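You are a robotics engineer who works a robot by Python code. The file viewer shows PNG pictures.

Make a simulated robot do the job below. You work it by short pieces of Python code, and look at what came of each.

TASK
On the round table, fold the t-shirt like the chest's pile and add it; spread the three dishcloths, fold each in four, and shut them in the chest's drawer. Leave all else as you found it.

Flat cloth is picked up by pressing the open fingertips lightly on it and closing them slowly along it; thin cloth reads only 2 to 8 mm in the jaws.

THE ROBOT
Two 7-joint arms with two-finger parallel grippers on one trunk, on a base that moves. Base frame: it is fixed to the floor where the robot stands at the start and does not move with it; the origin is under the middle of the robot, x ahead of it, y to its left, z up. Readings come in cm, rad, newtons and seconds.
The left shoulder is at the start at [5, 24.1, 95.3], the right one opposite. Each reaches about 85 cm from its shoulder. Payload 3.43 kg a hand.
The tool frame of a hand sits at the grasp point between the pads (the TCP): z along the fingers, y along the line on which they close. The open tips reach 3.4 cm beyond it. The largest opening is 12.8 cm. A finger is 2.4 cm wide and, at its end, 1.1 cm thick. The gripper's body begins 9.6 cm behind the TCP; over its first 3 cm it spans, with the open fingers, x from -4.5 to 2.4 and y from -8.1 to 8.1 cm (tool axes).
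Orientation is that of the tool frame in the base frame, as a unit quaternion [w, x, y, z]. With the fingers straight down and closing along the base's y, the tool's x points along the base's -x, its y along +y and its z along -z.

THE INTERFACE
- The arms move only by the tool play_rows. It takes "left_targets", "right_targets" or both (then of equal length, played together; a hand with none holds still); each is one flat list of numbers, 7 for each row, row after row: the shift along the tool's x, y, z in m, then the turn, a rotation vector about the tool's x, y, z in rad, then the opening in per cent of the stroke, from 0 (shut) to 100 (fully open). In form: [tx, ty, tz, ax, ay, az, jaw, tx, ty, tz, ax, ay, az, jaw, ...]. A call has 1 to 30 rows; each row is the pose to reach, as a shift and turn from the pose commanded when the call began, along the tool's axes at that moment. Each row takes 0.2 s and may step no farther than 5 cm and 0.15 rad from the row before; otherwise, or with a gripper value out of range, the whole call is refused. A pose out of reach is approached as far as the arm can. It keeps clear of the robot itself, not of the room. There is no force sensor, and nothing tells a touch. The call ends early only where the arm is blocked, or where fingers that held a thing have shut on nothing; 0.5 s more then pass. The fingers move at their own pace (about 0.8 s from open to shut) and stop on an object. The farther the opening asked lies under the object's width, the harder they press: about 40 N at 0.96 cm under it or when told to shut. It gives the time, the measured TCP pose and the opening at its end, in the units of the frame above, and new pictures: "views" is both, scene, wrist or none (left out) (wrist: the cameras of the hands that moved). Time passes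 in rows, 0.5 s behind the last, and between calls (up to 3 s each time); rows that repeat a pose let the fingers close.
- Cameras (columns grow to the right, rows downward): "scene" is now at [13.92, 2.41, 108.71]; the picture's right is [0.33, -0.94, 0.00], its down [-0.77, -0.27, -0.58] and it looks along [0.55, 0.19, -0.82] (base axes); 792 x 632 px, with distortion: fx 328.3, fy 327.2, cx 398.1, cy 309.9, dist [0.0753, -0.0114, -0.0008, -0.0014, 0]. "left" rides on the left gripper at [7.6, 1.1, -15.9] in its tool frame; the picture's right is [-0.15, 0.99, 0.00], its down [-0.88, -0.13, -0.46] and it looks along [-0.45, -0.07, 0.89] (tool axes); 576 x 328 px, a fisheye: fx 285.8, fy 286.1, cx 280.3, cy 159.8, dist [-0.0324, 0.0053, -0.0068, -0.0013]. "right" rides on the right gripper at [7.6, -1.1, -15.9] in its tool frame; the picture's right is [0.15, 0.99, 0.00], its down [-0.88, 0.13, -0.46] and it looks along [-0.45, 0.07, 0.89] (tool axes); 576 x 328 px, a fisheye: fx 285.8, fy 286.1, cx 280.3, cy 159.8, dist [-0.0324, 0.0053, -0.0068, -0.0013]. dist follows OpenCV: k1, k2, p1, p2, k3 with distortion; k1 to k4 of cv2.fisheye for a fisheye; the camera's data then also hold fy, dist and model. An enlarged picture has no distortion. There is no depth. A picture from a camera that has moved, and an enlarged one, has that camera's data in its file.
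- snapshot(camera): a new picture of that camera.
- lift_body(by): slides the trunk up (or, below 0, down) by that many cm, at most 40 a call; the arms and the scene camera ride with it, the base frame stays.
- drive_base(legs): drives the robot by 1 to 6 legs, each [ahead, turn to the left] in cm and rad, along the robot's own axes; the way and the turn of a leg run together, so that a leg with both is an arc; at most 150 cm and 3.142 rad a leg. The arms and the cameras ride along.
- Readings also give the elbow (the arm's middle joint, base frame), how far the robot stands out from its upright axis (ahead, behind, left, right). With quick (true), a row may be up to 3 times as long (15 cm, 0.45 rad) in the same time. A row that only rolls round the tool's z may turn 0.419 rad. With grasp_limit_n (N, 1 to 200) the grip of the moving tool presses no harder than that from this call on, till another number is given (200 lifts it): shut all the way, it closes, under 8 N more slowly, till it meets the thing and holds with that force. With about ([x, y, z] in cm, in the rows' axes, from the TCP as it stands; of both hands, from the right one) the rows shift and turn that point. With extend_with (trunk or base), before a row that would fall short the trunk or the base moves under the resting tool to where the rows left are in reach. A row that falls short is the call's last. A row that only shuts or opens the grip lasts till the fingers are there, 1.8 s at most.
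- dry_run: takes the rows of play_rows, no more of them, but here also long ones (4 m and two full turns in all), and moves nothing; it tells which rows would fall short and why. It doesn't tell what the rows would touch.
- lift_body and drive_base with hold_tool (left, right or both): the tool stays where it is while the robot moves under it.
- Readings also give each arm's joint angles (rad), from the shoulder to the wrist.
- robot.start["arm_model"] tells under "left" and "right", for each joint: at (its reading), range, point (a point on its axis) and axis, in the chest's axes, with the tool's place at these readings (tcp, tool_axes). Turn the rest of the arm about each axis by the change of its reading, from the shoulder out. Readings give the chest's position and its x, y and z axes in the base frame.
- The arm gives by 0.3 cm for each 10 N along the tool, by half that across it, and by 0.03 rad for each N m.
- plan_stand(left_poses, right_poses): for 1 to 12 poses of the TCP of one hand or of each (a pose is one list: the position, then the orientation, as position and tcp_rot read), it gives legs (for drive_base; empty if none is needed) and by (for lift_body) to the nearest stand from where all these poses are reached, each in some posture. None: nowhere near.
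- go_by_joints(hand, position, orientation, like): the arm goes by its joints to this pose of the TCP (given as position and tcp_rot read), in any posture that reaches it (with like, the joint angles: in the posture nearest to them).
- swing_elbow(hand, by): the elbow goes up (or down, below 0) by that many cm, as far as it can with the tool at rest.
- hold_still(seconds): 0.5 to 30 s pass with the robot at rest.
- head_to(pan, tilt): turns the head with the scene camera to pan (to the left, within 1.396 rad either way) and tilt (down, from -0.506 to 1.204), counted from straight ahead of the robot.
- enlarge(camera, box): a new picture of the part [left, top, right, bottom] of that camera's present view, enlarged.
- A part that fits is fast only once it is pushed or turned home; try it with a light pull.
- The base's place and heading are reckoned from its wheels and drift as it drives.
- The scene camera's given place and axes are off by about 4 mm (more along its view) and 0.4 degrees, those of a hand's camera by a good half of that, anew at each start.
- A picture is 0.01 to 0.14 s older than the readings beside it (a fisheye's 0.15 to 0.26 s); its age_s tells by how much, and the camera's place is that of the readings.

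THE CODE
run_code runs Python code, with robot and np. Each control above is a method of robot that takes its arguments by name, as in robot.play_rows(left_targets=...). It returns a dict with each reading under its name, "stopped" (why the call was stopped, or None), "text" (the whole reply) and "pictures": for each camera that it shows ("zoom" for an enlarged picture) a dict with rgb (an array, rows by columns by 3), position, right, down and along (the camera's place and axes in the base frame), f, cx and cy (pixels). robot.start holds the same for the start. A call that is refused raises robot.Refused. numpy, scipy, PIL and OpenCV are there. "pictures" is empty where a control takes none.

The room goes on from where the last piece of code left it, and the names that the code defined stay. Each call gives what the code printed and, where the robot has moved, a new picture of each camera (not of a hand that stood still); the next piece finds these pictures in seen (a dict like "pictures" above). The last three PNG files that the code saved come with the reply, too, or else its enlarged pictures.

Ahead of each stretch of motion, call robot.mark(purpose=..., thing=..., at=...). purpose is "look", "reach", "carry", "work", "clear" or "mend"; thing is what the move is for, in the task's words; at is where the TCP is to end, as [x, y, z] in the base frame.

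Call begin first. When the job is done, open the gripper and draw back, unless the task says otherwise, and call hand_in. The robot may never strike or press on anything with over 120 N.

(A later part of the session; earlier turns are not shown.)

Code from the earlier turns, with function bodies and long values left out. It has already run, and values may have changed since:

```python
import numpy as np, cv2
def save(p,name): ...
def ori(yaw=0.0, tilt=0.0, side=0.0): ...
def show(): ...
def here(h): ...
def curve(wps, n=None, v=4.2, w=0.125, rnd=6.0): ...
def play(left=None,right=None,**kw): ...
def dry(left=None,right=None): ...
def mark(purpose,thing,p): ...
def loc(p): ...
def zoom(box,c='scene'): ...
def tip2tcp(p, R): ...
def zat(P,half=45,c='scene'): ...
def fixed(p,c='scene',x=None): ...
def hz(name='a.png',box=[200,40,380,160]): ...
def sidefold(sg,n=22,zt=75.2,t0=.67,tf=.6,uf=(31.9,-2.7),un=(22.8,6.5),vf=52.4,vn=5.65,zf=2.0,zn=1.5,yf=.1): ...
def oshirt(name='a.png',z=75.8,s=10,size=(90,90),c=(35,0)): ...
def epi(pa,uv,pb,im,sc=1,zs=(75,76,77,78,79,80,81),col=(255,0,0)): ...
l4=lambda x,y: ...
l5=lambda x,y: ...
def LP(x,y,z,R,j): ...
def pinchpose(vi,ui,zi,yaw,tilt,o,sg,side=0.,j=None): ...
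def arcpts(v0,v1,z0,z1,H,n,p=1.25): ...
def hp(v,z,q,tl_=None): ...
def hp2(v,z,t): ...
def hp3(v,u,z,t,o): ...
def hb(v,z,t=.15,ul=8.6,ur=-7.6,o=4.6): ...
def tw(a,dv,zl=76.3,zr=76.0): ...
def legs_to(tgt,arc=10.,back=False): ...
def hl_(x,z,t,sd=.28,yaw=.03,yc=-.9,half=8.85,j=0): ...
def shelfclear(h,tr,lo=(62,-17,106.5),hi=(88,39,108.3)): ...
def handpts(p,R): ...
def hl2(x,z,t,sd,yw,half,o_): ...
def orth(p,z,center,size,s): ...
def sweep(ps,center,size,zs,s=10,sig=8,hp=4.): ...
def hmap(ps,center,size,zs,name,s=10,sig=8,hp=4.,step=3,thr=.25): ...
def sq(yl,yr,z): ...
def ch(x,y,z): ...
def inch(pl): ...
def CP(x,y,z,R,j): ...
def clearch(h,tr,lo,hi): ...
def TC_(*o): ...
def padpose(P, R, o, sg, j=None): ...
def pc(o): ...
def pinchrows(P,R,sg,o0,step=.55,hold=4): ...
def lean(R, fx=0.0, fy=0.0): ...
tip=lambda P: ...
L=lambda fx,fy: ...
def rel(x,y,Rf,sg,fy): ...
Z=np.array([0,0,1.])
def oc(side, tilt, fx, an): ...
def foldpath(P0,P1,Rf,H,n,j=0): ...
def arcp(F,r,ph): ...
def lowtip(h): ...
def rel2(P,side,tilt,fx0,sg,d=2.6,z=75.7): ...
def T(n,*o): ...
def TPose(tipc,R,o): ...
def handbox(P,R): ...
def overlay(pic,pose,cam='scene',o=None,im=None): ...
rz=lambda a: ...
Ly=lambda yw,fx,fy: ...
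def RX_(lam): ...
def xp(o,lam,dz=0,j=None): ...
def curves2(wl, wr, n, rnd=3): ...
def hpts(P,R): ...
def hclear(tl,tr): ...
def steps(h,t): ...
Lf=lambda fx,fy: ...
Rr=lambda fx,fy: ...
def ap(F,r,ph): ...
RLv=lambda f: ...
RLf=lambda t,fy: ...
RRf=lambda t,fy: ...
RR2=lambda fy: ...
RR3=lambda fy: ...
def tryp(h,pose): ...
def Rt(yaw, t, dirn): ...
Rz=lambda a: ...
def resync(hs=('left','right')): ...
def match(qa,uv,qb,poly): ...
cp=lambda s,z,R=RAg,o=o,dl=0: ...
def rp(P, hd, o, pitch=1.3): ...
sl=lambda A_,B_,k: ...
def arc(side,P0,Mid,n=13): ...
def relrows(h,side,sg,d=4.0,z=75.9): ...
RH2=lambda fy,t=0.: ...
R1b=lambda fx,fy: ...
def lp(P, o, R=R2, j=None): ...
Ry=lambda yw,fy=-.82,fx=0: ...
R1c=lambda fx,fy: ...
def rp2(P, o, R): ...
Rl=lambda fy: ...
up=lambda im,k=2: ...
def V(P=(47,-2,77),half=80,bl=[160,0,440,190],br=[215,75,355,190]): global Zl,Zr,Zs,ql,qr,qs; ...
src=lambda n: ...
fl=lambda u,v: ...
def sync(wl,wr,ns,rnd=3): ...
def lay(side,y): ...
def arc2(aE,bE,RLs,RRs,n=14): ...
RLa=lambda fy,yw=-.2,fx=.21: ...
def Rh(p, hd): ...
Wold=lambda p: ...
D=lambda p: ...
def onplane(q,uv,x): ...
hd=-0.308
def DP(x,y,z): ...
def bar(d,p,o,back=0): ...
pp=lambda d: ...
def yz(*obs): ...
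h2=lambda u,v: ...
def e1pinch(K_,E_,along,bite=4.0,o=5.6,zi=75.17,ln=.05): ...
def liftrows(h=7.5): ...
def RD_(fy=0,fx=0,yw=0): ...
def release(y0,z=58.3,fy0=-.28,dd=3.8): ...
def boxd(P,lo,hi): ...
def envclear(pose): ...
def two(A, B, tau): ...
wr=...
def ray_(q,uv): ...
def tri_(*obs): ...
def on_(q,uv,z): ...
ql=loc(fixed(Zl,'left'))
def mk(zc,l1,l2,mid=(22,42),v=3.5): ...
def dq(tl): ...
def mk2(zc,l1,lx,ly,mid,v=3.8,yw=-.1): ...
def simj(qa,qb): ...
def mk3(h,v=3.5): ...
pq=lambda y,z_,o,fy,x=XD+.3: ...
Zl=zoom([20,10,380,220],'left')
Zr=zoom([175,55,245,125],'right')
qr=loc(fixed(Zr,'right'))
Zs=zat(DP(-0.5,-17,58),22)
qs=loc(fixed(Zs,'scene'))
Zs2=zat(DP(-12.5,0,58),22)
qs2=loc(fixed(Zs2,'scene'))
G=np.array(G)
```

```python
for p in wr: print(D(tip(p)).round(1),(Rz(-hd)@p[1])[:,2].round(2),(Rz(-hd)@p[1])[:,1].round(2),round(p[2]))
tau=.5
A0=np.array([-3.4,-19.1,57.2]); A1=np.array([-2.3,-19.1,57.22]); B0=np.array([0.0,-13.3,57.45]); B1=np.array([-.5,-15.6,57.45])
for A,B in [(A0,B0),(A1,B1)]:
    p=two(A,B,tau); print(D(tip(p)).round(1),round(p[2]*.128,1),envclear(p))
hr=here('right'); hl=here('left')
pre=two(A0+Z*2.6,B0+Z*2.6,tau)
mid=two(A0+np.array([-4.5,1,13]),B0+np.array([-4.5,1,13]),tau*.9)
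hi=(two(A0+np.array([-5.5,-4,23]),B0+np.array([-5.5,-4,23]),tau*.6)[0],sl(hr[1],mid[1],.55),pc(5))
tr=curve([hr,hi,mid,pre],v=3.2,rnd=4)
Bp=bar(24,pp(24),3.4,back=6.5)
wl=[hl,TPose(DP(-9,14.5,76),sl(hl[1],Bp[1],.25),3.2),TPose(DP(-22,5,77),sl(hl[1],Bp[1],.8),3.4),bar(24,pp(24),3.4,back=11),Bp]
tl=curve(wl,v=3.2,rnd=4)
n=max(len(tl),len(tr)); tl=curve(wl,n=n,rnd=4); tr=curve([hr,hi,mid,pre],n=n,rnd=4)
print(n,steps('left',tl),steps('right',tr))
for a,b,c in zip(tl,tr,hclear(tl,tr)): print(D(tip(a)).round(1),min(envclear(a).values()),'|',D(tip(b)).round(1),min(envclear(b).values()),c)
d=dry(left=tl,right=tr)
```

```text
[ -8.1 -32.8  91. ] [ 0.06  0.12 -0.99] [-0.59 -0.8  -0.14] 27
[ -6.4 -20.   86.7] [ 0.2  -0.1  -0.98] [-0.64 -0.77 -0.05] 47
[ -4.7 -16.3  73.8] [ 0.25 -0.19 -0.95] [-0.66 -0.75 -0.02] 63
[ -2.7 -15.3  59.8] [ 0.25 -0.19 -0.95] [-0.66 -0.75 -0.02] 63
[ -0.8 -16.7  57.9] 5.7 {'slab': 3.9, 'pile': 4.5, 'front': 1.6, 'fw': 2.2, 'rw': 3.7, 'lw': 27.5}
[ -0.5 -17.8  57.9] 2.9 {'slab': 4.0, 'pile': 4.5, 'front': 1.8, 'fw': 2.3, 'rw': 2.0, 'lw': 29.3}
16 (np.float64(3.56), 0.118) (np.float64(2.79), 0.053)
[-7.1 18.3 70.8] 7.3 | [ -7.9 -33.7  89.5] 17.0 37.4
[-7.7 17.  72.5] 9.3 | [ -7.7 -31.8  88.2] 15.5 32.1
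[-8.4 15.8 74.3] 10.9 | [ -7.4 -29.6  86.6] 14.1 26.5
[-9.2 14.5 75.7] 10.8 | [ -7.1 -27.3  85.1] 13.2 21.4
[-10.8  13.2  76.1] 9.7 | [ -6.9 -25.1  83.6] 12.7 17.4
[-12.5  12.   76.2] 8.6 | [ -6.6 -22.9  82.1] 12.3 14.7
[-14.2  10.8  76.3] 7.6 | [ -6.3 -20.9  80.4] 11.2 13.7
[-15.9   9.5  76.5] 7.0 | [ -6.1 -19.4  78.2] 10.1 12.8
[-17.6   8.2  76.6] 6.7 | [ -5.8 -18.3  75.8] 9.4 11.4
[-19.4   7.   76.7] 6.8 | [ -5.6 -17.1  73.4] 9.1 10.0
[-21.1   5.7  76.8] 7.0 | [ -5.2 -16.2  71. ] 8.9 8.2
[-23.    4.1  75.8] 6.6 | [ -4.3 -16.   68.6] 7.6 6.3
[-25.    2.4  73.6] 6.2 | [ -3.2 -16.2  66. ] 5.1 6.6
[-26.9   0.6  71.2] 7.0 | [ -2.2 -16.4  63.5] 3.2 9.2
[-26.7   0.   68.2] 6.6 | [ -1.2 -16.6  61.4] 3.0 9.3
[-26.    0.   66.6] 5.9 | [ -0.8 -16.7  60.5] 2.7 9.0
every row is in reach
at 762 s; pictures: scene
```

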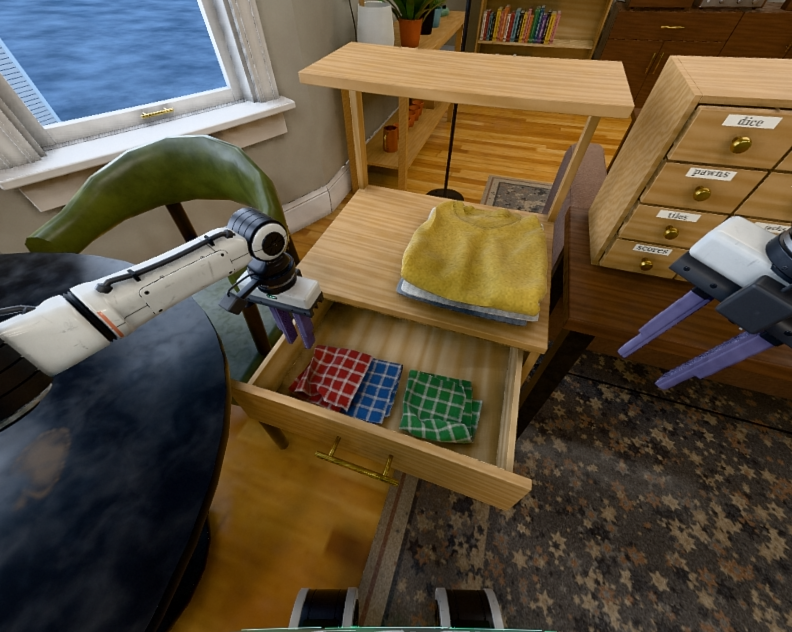

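```python
for tau in (.3,.35,.4,.45):
    print(tau,[envclear(two(A,B,tau)) for A,B in [(A0,B0),(A1,B1)]])
tau=.38
pre=two(A0+Z*2.6,B0+Z*2.6,tau)
mid=two(A0+np.array([-3.5,.5,14]),B0+np.array([-3.5,.5,14]),tau*.9)
hi=(two(A0+np.array([-5,-4,24]),B0+np.array([-5,-4,24]),tau*.6)[0],sl(hr[1],mid[1],.55),pc(5))
tr=curve([hr,hi,mid,pre],v=3.8,rnd=4)
print(len(tr),steps('right',tr))
for b,c in zip(tr,hclear([hl]*len(tr),tr)): print(D(tip(b)).round(1),min(envclear(b).values()),c)
d=dry(right=tr+[two(A0,B0,tau),two(A1,B1,tau)])
```

```text
0.3 [{'slab': 2.0, 'pile': 0.9, 'front': 4.5, 'fw': 4.3, 'rw': 3.4, 'lw': 29.3}, {'slab': 2.1, 'pile': 0.8, 'front': 4.9, 'fw': 4.7, 'rw': 2.4, 'lw': 30.8}]
0.35 [{'slab': 2.5, 'pile': 1.8, 'front': 3.9, 'fw': 3.7, 'rw': 3.4, 'lw': 28.9}, {'slab': 2.6, 'pile': 1.7, 'front': 4.1, 'fw': 4.1, 'rw': 2.3, 'lw': 30.5}]
0.4 [{'slab': 2.9, 'pile': 2.7, 'front': 3.1, 'fw': 3.2, 'rw': 3.5, 'lw': 28.4}, {'slab': 3.0, 'pile': 2.6, 'front': 3.3, 'fw': 3.6, 'rw': 2.1, 'lw': 30.1}]
0.45 [{'slab': 3.4, 'pile': 3.6, 'front': 2.3, 'fw': 2.7, 'rw': 3.6, 'lw': 28.0}, {'slab': 3.4, 'pile': 3.6, 'front': 2.5, 'fw': 3.0, 'rw': 2.0, 'lw': 29.7}]
12 (np.float64(3.65), 0.057)
[ -7.8 -33.   89.1] 16.4 37.7
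[ -7.3 -30.1  87.3] 14.4 33.8
[ -6.8 -27.1  85.5] 12.9 29.7
[ -6.3 -24.1  83.7] 12.2 25.7
[ -5.9 -21.2  81.7] 11.5 21.8
[ -5.4 -19.4  78.8] 9.7 18.8
[ -4.9 -18.   75.6] 8.4 16.4
[ -4.3 -16.7  72.3] 7.9 14.2
[ -3.4 -16.4  68.9] 6.9 13.7
[ -2.3 -16.5  65.4] 4.4 14.1
[ -1.3 -16.7  62. ] 2.8 15.2
[ -0.8 -16.8  60.4] 2.3 16.1
every row is in reach
at 762 s; pictures: scene
```

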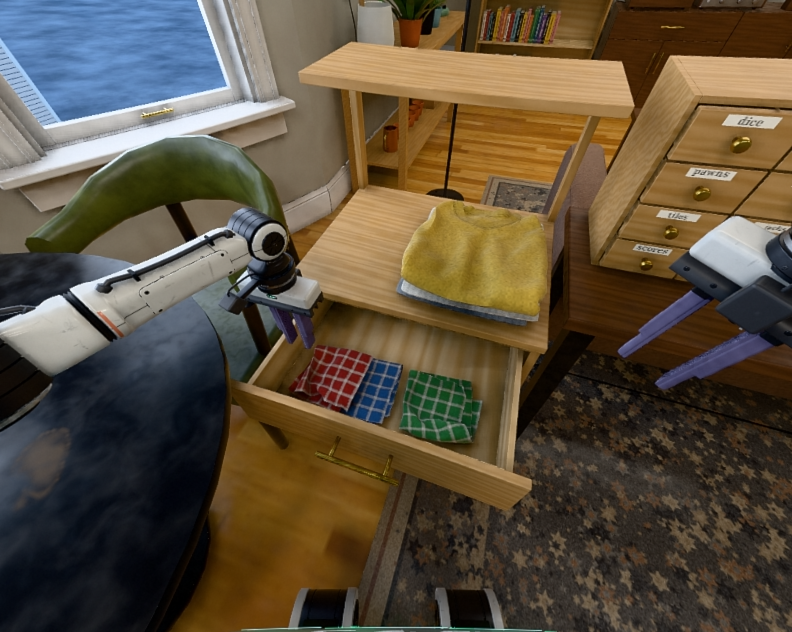

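```python
tau=.42
pre=two(A0+Z*2.4,B0+Z*2.4,tau)
mid=two(A0+np.array([-3.5,.5,14]),B0+np.array([-3.5,.5,14]),tau*.85)
tr=curve([hr,hi,mid,pre],v=3.8,rnd=4)
print(steps('right',tr),[min(envclear(b).values()) for b in tr])
d=dry(right=tr); assert 'every row' in d['text']
mark('mend','green dishcloth',tr[-1][0])
r=play(right=tr); show()
V(DP(-3,-15,59),half=45,bl=[25,75,145,200],br=[170,40,420,260])
im=up(Zr['rgb']).copy()
import cv2
for P,c in [(A0,(255,0,0)),(A1,(255,255,0)),(B0,(255,0,0)),(B1,(255,255,0))]:
    v=DP(*P)-np.array(qr['position']); u=np.array([v@qr['right'],v@qr['down']])/(v@qr['along'])*qr['f']+[qr['cx'],qr['cy']]
    cv2.circle(im,tuple((u*2).astype(int)),7,c,2)
save(im,'b.png')
```

```text
(np.float64(3.68), 0.062) [16.4, 14.4, 12.9, 12.1, 11.4, 9.6, 8.4, 7.9, 7.1, 4.8, 3.2, 2.8]
every row is in reach
left loc [55.278 20.518 73.48 ] err [-0.019  0.007  0.058] rerr 0.003 open 2.85 q [1.049, 0.485, -1.173, 1.22, 1.089, -1.517, 0.34] elb [29.926 37.291 99.1  ]
right loc [ 49.25  -14.237  63.28 ] err [ 0.044  0.089 -0.016] rerr 0.006 open 5.8 q [1.183, 0.312, -1.951, 1.41, 0.843, -1.258, -0.864] elb [ 32.645 -31.477 100.5  ]
t 764.6 rob [-11.96   25.28   -0.009] chest z 112.52 out [60.0, 28.0, 44.0, 39.0]
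at 765 s; pictures: scene, right, a.png, c.png, b.png
```

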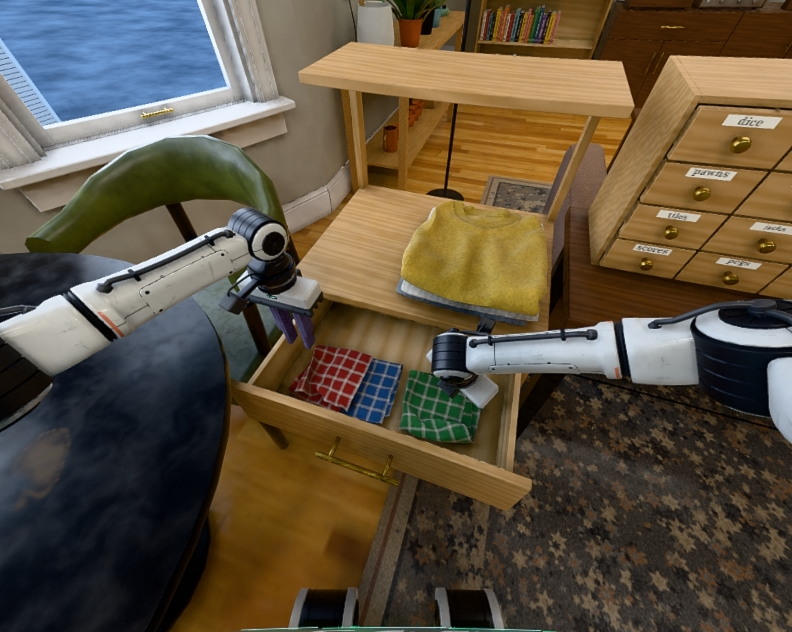

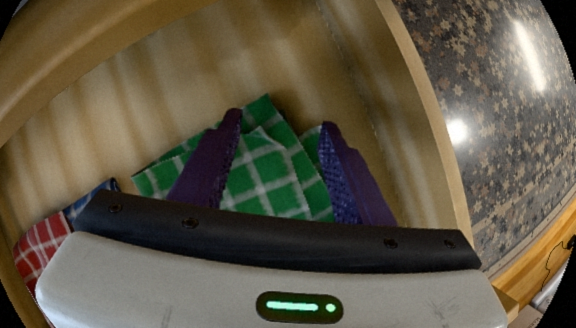

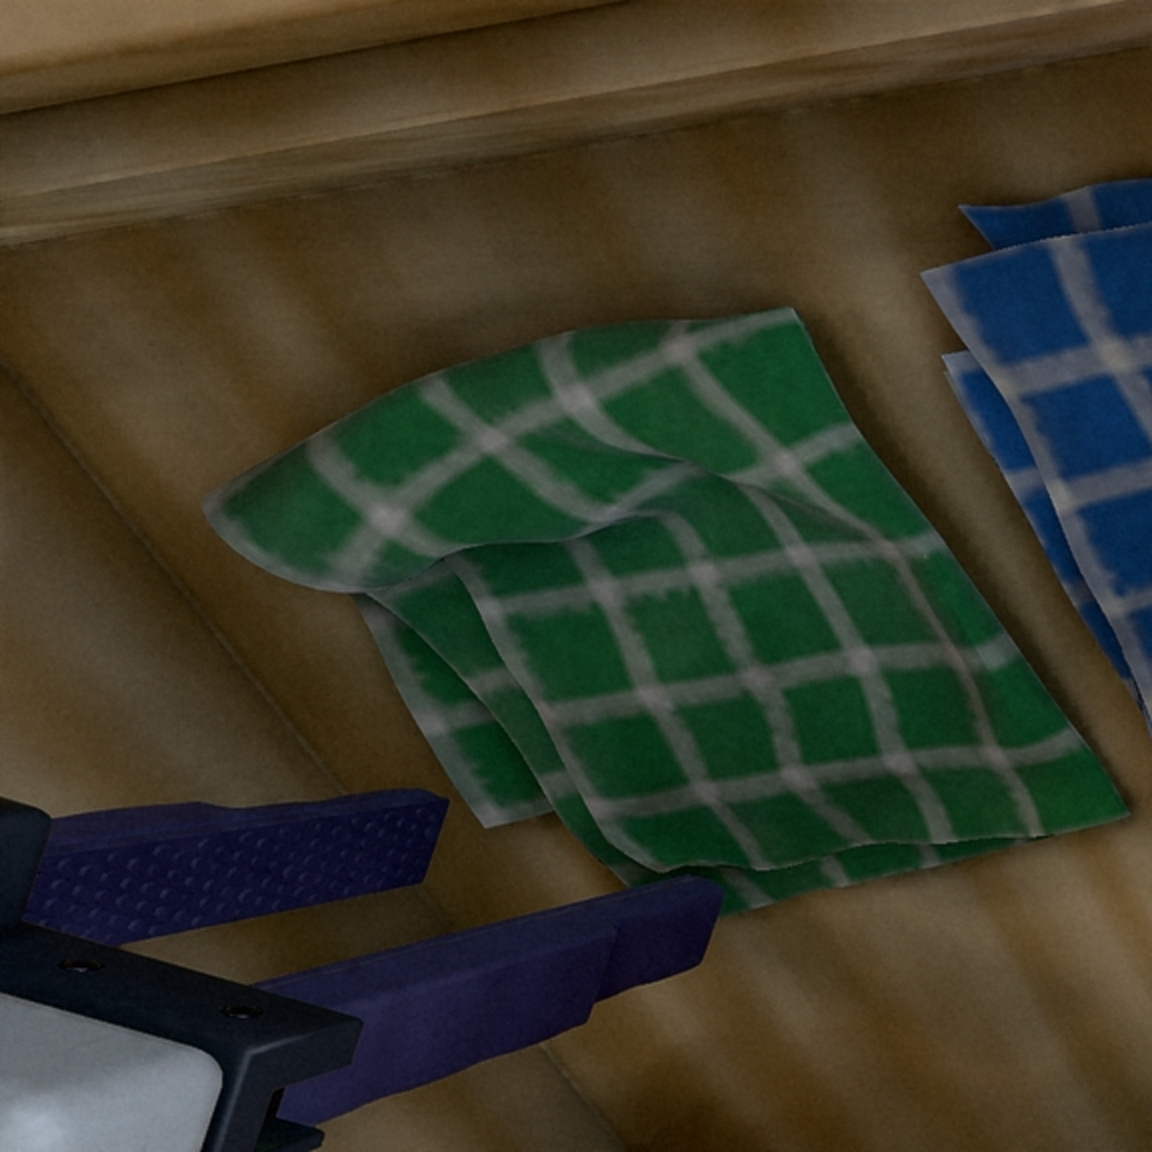

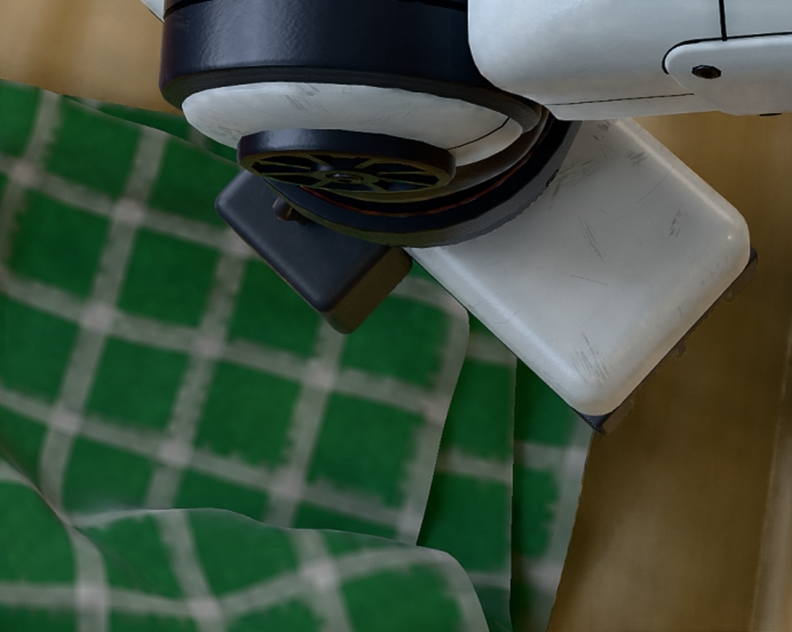

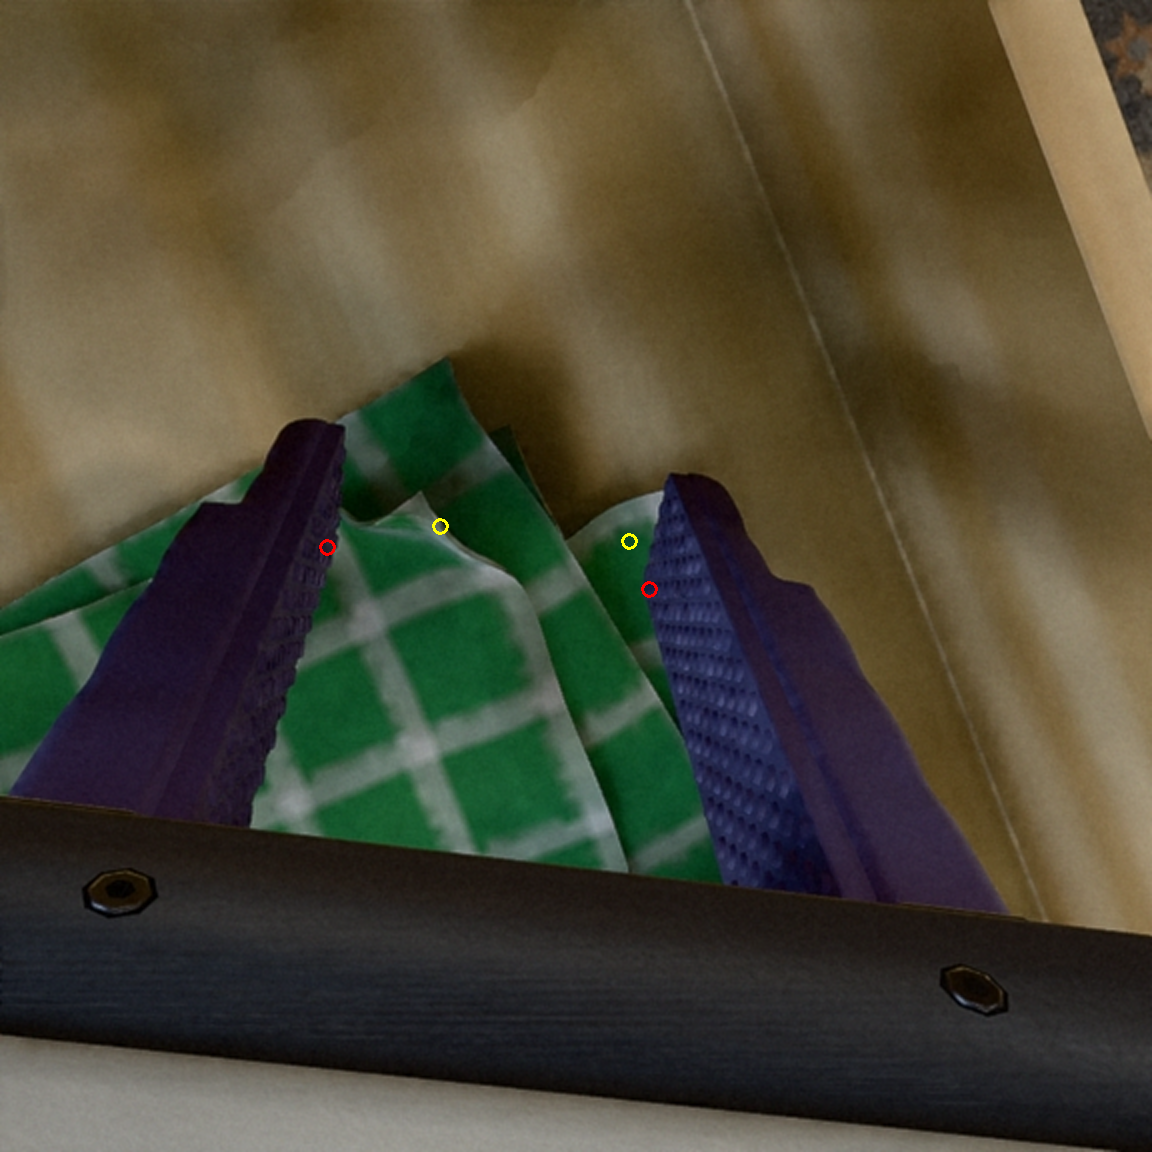

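```python
B0=np.array([-.35,-13.3,57.45]); B1=np.array([-.7,-15.6,57.45]); A1=np.array([-2.2,-19.15,57.22])
tr=[two(A0+Z*.9,B0+Z*.9,tau),two(A0+Z*.2,B0+Z*.2,tau),two(A0,B0,tau)]+[two(A0+(A1-A0)*s,B0+(B1-B0)*s,tau) for s in (.2,.4,.6,.8,1)]
print(steps('right',tr),[min(envclear(b).values()) for b in tr])
d=dry(right=tr); assert 'every row' in d['text']
mark('mend','green dishcloth',tr[-1][0])
r=play(right=tr); show()
V(DP(-3,-15,59),half=45,bl=[25,75,145,200],br=[170,40,420,260])
```

```text
(np.float64(1.51), 0.046) [3.2, 2.8, 2.7, 2.8, 2.6, 2.3, 2.0, 1.7]
every row is in reach
left loc [55.258 20.518 73.48 ] err [-0.039  0.007  0.058] rerr 0.003 open 2.85 q [1.049, 0.485, -1.173, 1.22, 1.089, -1.517, 0.34] elb [29.926 37.291 99.1  ]
right loc [ 49.09  -15.369  61.15 ] err [0.072 0.258 0.248] rerr 0.002 open 2.83 q [1.159, 0.363, -1.997, 1.433, 0.75, -1.147, -0.927] elb [ 31.958 -32.994  99.9  ]
t 766.5 rob [-11.96   25.28   -0.009] chest z 112.52 out [60.0, 28.0, 44.0, 41.0]
at 767 s; pictures: scene, right, a.png, b.png, c.png
```

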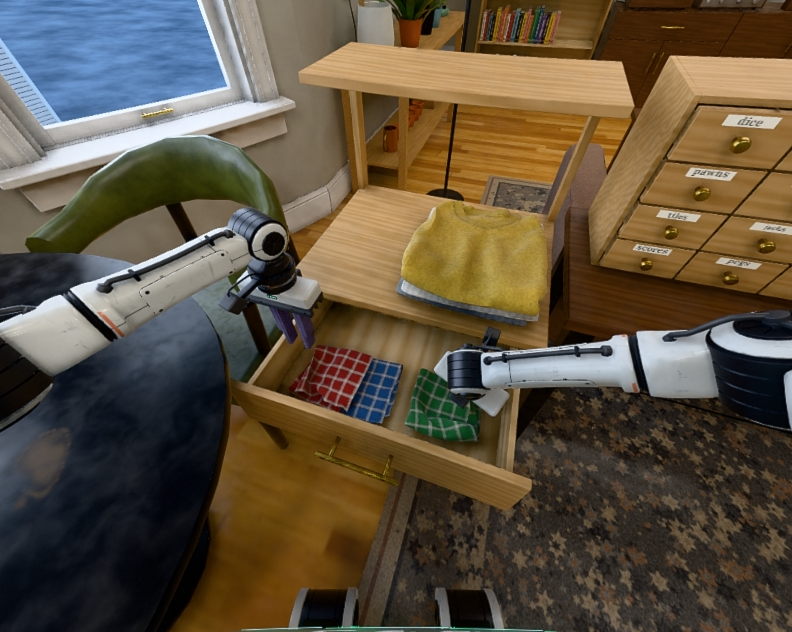

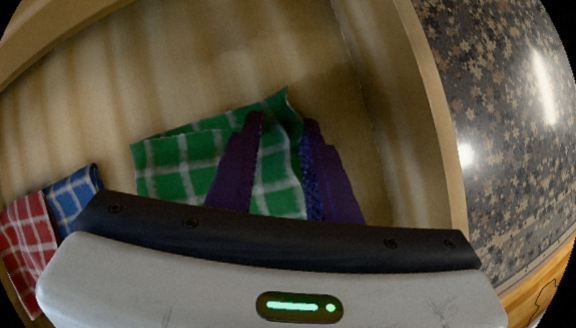

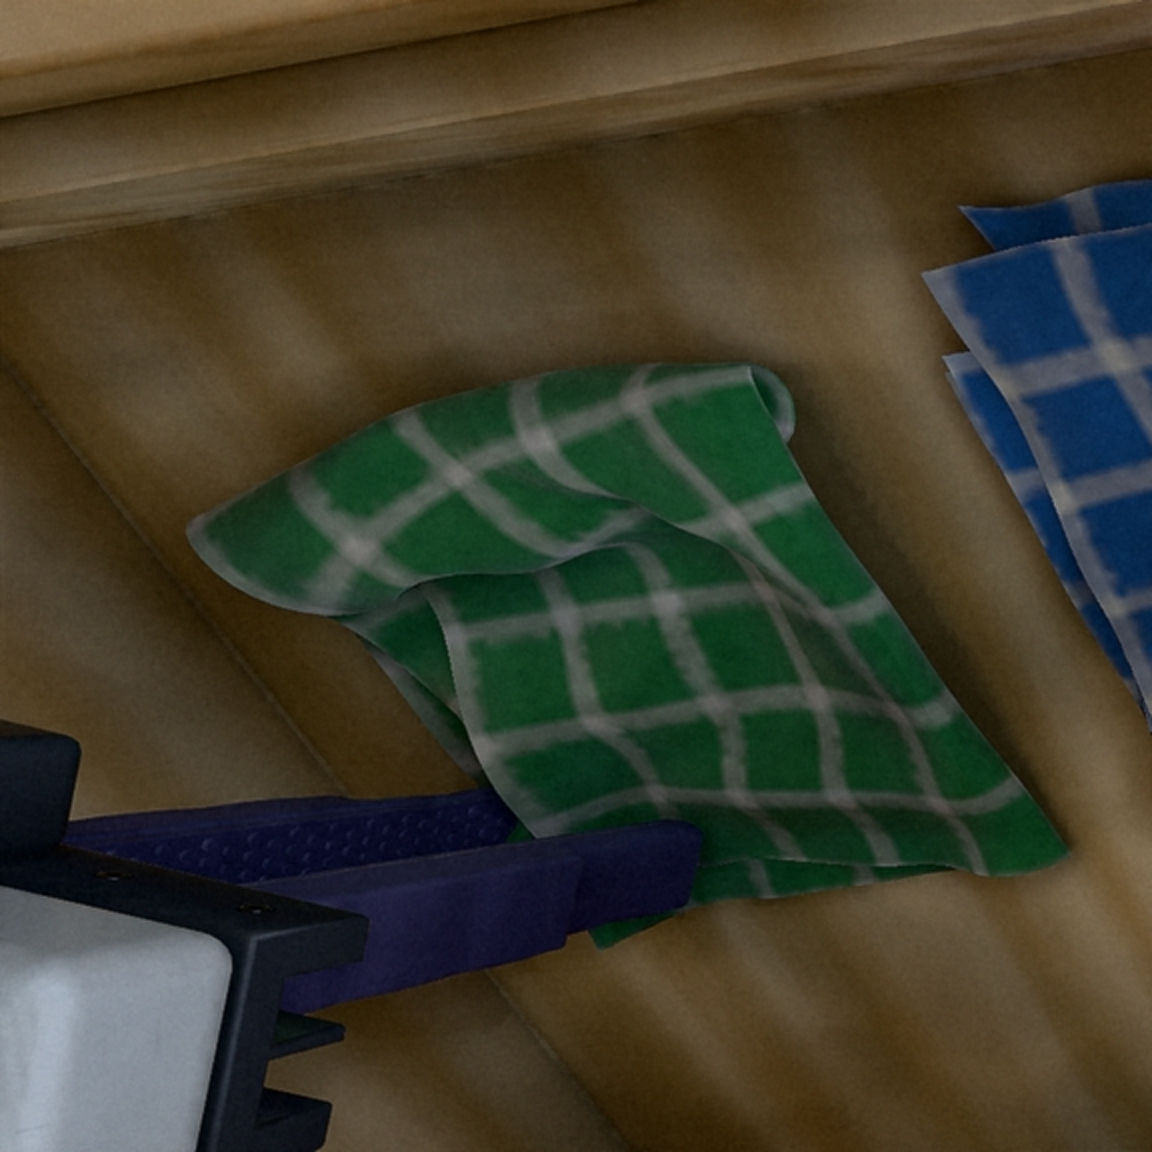

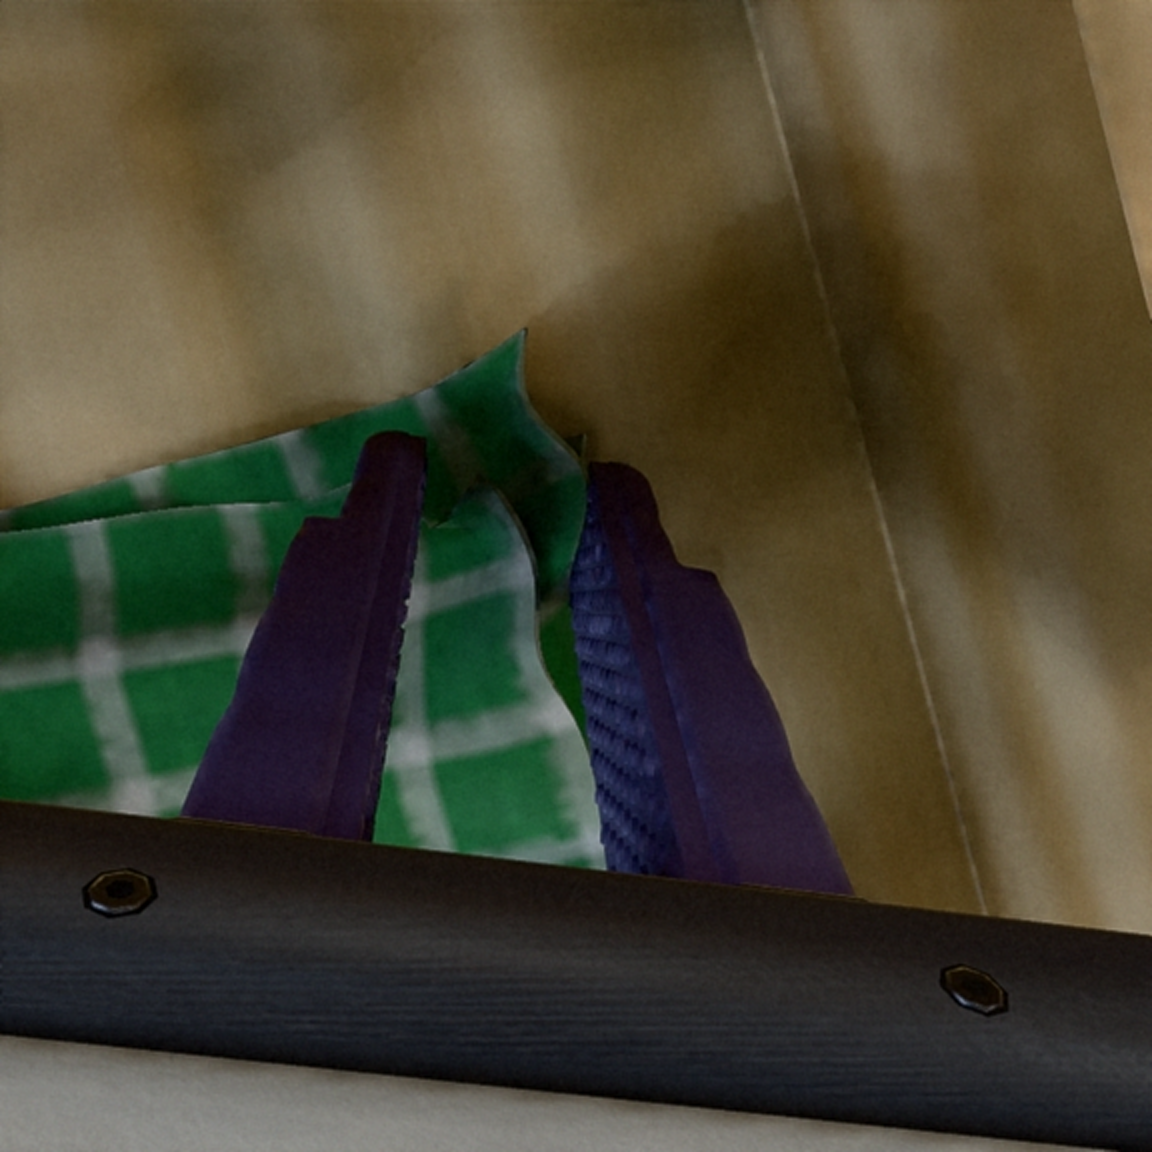

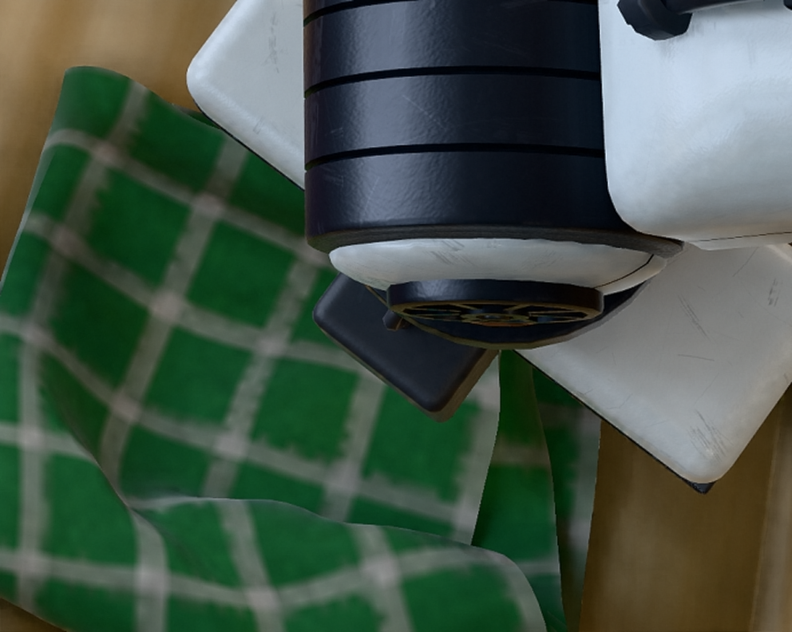

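```python
tr=[two(A1+Z*z+o,B1+Z*z+o,tau) for z,o in [(.9,np.zeros(3)),(2.8,np.array([-.3,.2,0])),(6,np.array([-1.2,.6,0])),(9,np.array([-2.2,.8,0]))]]
print(steps('right',tr),[min(envclear(b).values()) for b in tr])
d=dry(right=tr); assert 'every row' in d['text']
mark('clear','green dishcloth',tr[-1][0])
r=play(right=tr); show()
V(DP(-4,-14,59),half=50,bl=[20,75,145,205],br=[170,60,380,240])
```

```text
(np.float64(3.35), 0.0) [2.1, 3.4, 4.5, 6.6]
every row is in reach
left loc [55.288 20.508 73.48 ] err [-0.019 -0.003  0.058] rerr 0.003 open 2.85 q [1.049, 0.485, -1.173, 1.22, 1.089, -1.517, 0.34] elb [29.936 37.291 99.1  ]
right loc [ 47.179 -14.176  69.92 ] err [0.015 0.021 0.018] rerr 0.002 open 2.83 q [1.323, 0.438, -1.962, 1.731, 0.843, -1.333, -0.871] elb [ 32.988 -35.185 104.7  ]
t 767.8 rob [-11.97   25.28   -0.009] chest z 112.5 out [60.0, 28.0, 44.0, 42.0]
at 768 s; pictures: scene, right, a.png, b.png, c.png
```

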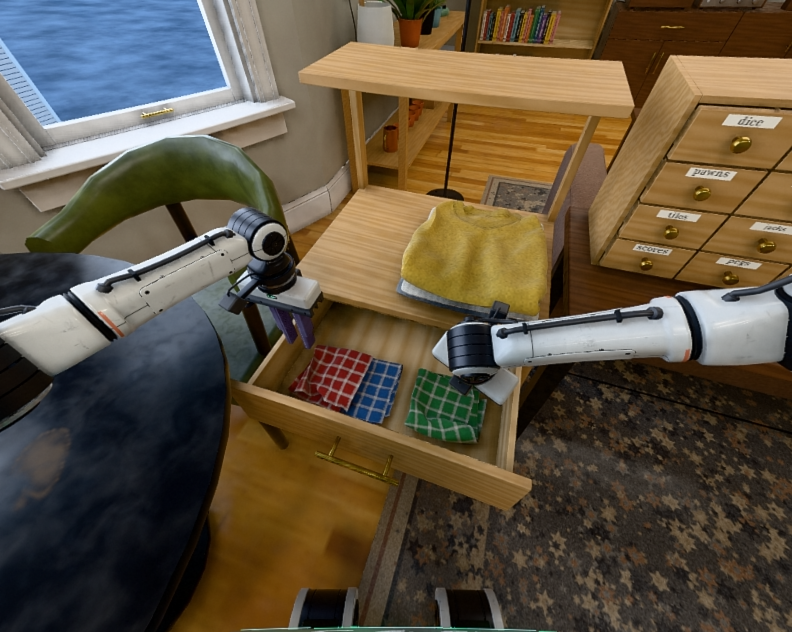

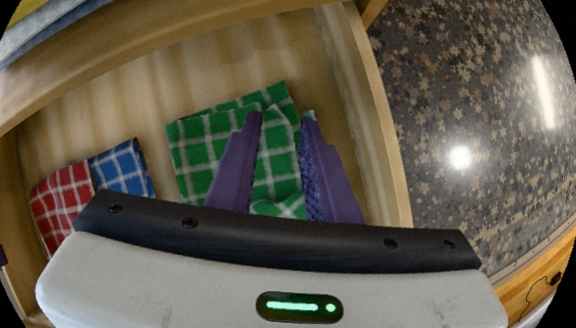

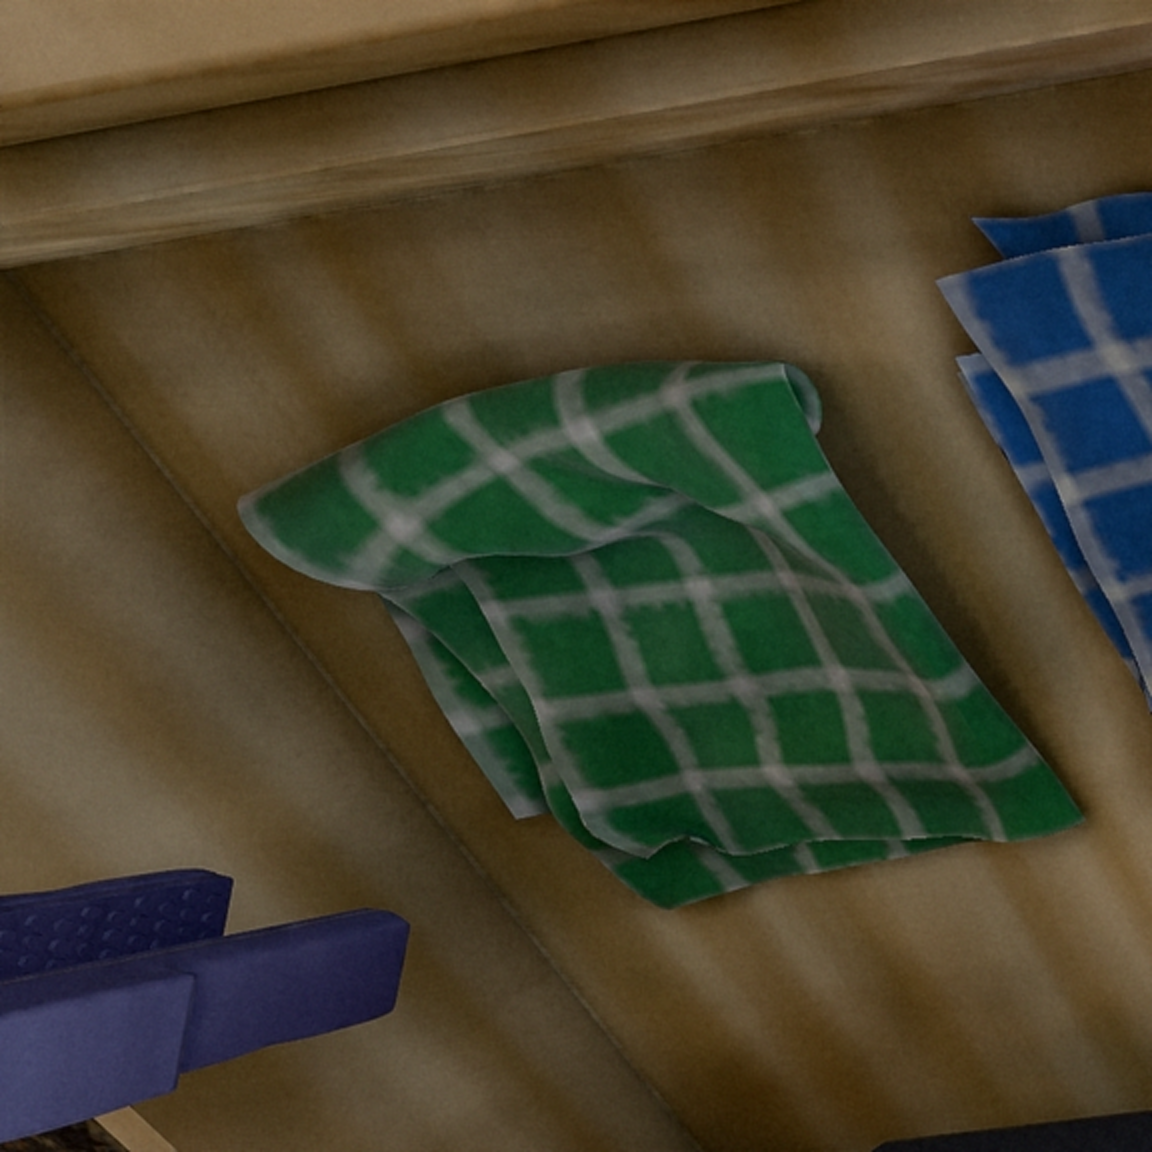

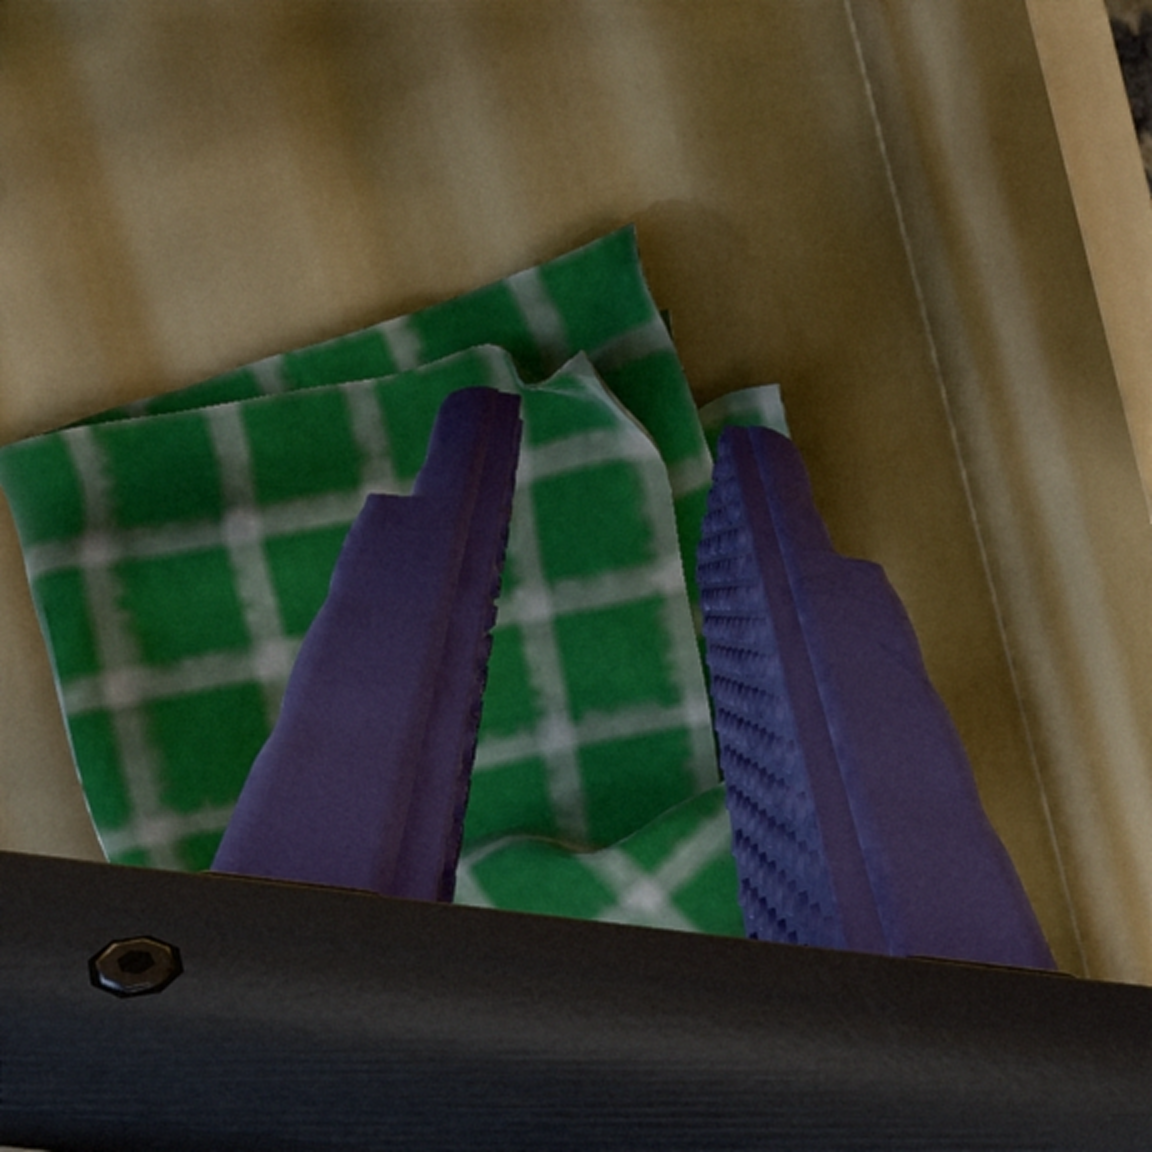

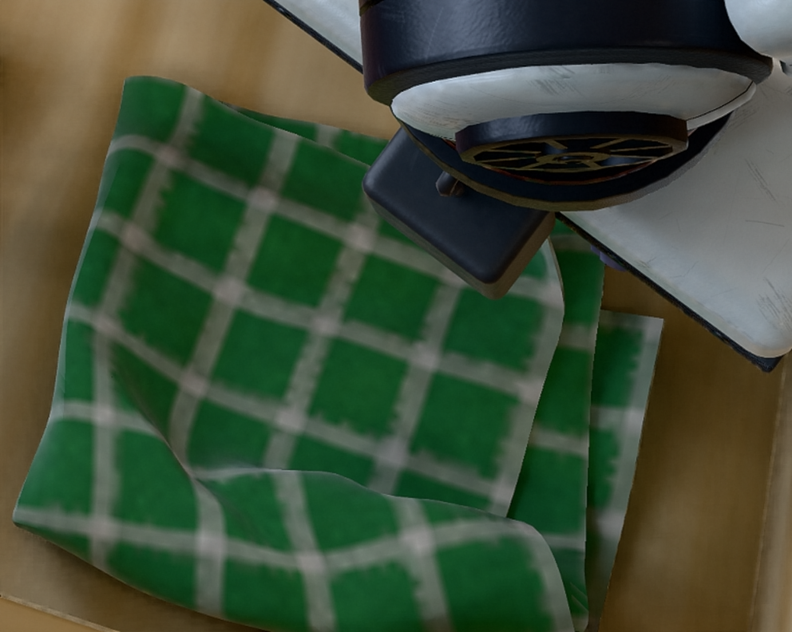

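```python
G=[]
for nm,o in [('top',[(ql,h2(649,858)),(qr,h2(582,350))]),('2nd',[(ql,h2(668,909)),(qr,h2(633,225))]),('bottom',[(ql,h2(516,819)),(qr,h2(778,384)),(qs,(663,319))])]:
    p,e=tri_(*o); G.append(D(p)); print(nm,D(p).round(2),e)
G.append(D(on_(qr,h2(669,309),57.45)))
G=np.array(G); print(G.round(1)); print(np.linalg.norm(G[:,None,:2]-G[None,:,:2],axis=2).round(1))
for nm,o in [('K',[(ql,h2(786,364)),(qs,(14,520))]),('rollend',[(ql,h2(1084,820)),(qs,(126,77))]),('pleat',[(ql,h2(400,527)),(qs,(418,543))]),('pleat2',[(ql,h2(503,463)),(qs,(315,566))]),('pleat3',[(ql,h2(583,432)),(qs,(210,548))])]:
    p,e=tri_(*o); print(nm,D(p).round(2),e)
```

```text
top [  0.79 -17.3   58.04] [0.14 0.14]
2nd [  3.2  -19.05  57.02] [0.15 0.15]
bottom [ -0.88 -20.96  57.64] [0.13 0.21 0.09]
[[  0.8 -17.3  58. ]
 [  3.2 -19.   57. ]
 [ -0.9 -21.   57.6]
 [  1.1 -19.3  57.4]]
[[0.  3.  4.  2.1]
 [3.  0.  4.5 2.1]
 [4.  4.5 0.  2.6]
 [2.1 2.1 2.6 0. ]]
K [-12.17  -5.33  58.17] [0.04 0.04]
rollend [ 2.14 -4.38 57.24] [0.07 0.07]
pleat [-10.08 -15.54  59.75] [0.08 0.08]
pleat2 [-11.04 -13.18  58.67] [0.08 0.08]
pleat3 [-11.51 -10.48  58.9 ] [0.11 0.11]
at 768 s; pictures: none, as the robot has not moved
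```

```python
hr=here('right'); hl=here('left'); t0=tip(hr)
Rp=Rz(hd)@lean(ori(1.9,0),0,0)
Rp=sl(hr[1],Rz(hd)@ori(np.arctan2(-(Rz(-hd)@hr[1])[1,0],-(Rz(-hd)@hr[1])[0,0])-.35,0),1)
wr=[hr,TPose(DP(-6.5,-19,78),sl(hr[1],Rp,.4),4),TPose(DP(-9,-27,86),sl(hr[1],Rp,.8),8),TPose((35,-30,90),Rp,10)]
Bp=bar(24,pp(24),3.4,back=6.5)
wl=[hl,TPose(DP(-9,15,76),sl(hl[1],Bp[1],.25),3.2),TPose(DP(-22,5,77),sl(hl[1],Bp[1],.8),3.4),bar(24,pp(24),3.4,back=11),Bp]
tl=curve(wl,n=16,rnd=4); tr=curve(wr,n=11,rnd=4); tr+= [tr[-1]]*5
print(steps('left',tl),steps('right',tr))
for a,b,c in zip(tl,tr,hclear(tl,tr)): print(D(tip(a)).round(1),min(envclear(a).values()),'|',D(tip(b)).round(1),min(envclear(b).values()),c)
d=dry(left=tl,right=tr)
push=[bar(24,pp(24),3.4,back=3),bar(24,pp(24),3.4)]+[bar(d_,pp(d_),3.4) for d_ in (20,16,12,8,4,0)]
print(dq(tl+push))
```

```text
(np.float64(3.56), 0.118) (np.float64(3.42), 0.065)
[-7.1 18.4 70.8] 7.2 | [ -3.2 -17.3  68.2] 7.2 14.7
[-7.7 17.3 72.5] 9.1 | [ -4.2 -17.8  71.1] 7.9 13.7
[-8.4 16.1 74.3] 10.9 | [ -5.2 -18.4  74.3] 8.8 12.2
[-9.2 14.9 75.7] 10.8 | [ -6.3 -19.2  77.4] 10.1 11.0
[-10.8  13.7  76.1] 9.7 | [ -7.1 -21.   79.9] 11.7 12.3
[-12.5  12.4  76.2] 8.6 | [ -7.8 -23.4  82.3] 13.5 15.2
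[-14.2  11.1  76.3] 7.6 | [ -8.6 -25.7  84.6] 14.5 19.0
[-15.9   9.8  76.5] 7.0 | [ -9.3 -28.4  86.6] 15.7 23.2
[-17.6   8.4  76.6] 6.7 | [ -9.9 -31.3  88. ] 17.4 26.9
[-19.4   7.1  76.7] 6.8 | [-10.6 -34.1  89.4] 19.3 29.8
[-21.1   5.7  76.8] 7.0 | [-10.8 -35.4  90. ] 20.4 30.3
[-23.    4.1  75.8] 6.6 | [-10.8 -35.4  90. ] 20.4 29.2
[-25.    2.4  73.6] 6.2 | [-10.8 -35.4  90. ] 20.4 29.0
[-26.9   0.6  71.2] 7.0 | [-10.8 -35.4  90. ] 20.4 29.7
[-26.7   0.   68.2] 6.6 | [-10.8 -35.4  90. ] 20.4 30.5
[-26.    0.   66.6] 5.9 | [-10.8 -35.4  90. ] 20.4 31.0
every row is in reach
every row is in reach
at 768 s; pictures: scene
```

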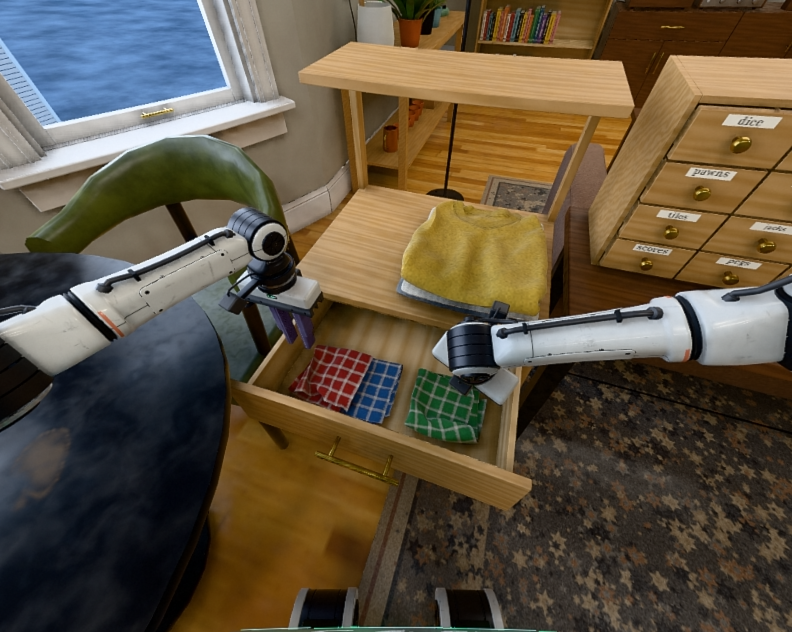

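```python
mark('reach',"chest's drawer",tl[-1][0])
r=play(left=tl,right=tr); show()
V(DP(-8,0,59),half=135,bl=[170,40,420,260],br=[40,60,300,220])
im=up(Zl['rgb']).copy()
for y in (-6,-3,0,3,6):
    v=DP(-24,y,62.18)-np.array(ql['position']); u=np.array([v@ql['right'],v@ql['down']])/(v@ql['along'])*ql['f']+[ql['cx'],ql['cy']]
    cv2.circle(im,tuple((u*2).astype(int)),6,(255,0,0),2)
save(im,'a.png')
```

```text
left loc [29.953  8.72  69.63 ] err [-0.052 -0.004 -0.037] rerr 0.005 open 3.45 q [0.843, 0.632, -1.78, 2.265, 0.29, -1.449, -0.108] elb [24.29 41.23 94.9 ]
right loc [ 34.961 -29.907  93.37 ] err [-0.039  0.093 -0.03 ] rerr 0.003 open 10.01 q [1.698, 1.281, -1.55, 2.22, 1.684, -1.662, -1.11] elb [ 15.837 -52.95  114.   ]
t 771.3 rob [-11.96   25.29   -0.009] chest z 112.58 out [42.0, 28.0, 47.0, 60.0]
at 771 s; pictures: scene, right, left, b.png, c.png, a.png
```

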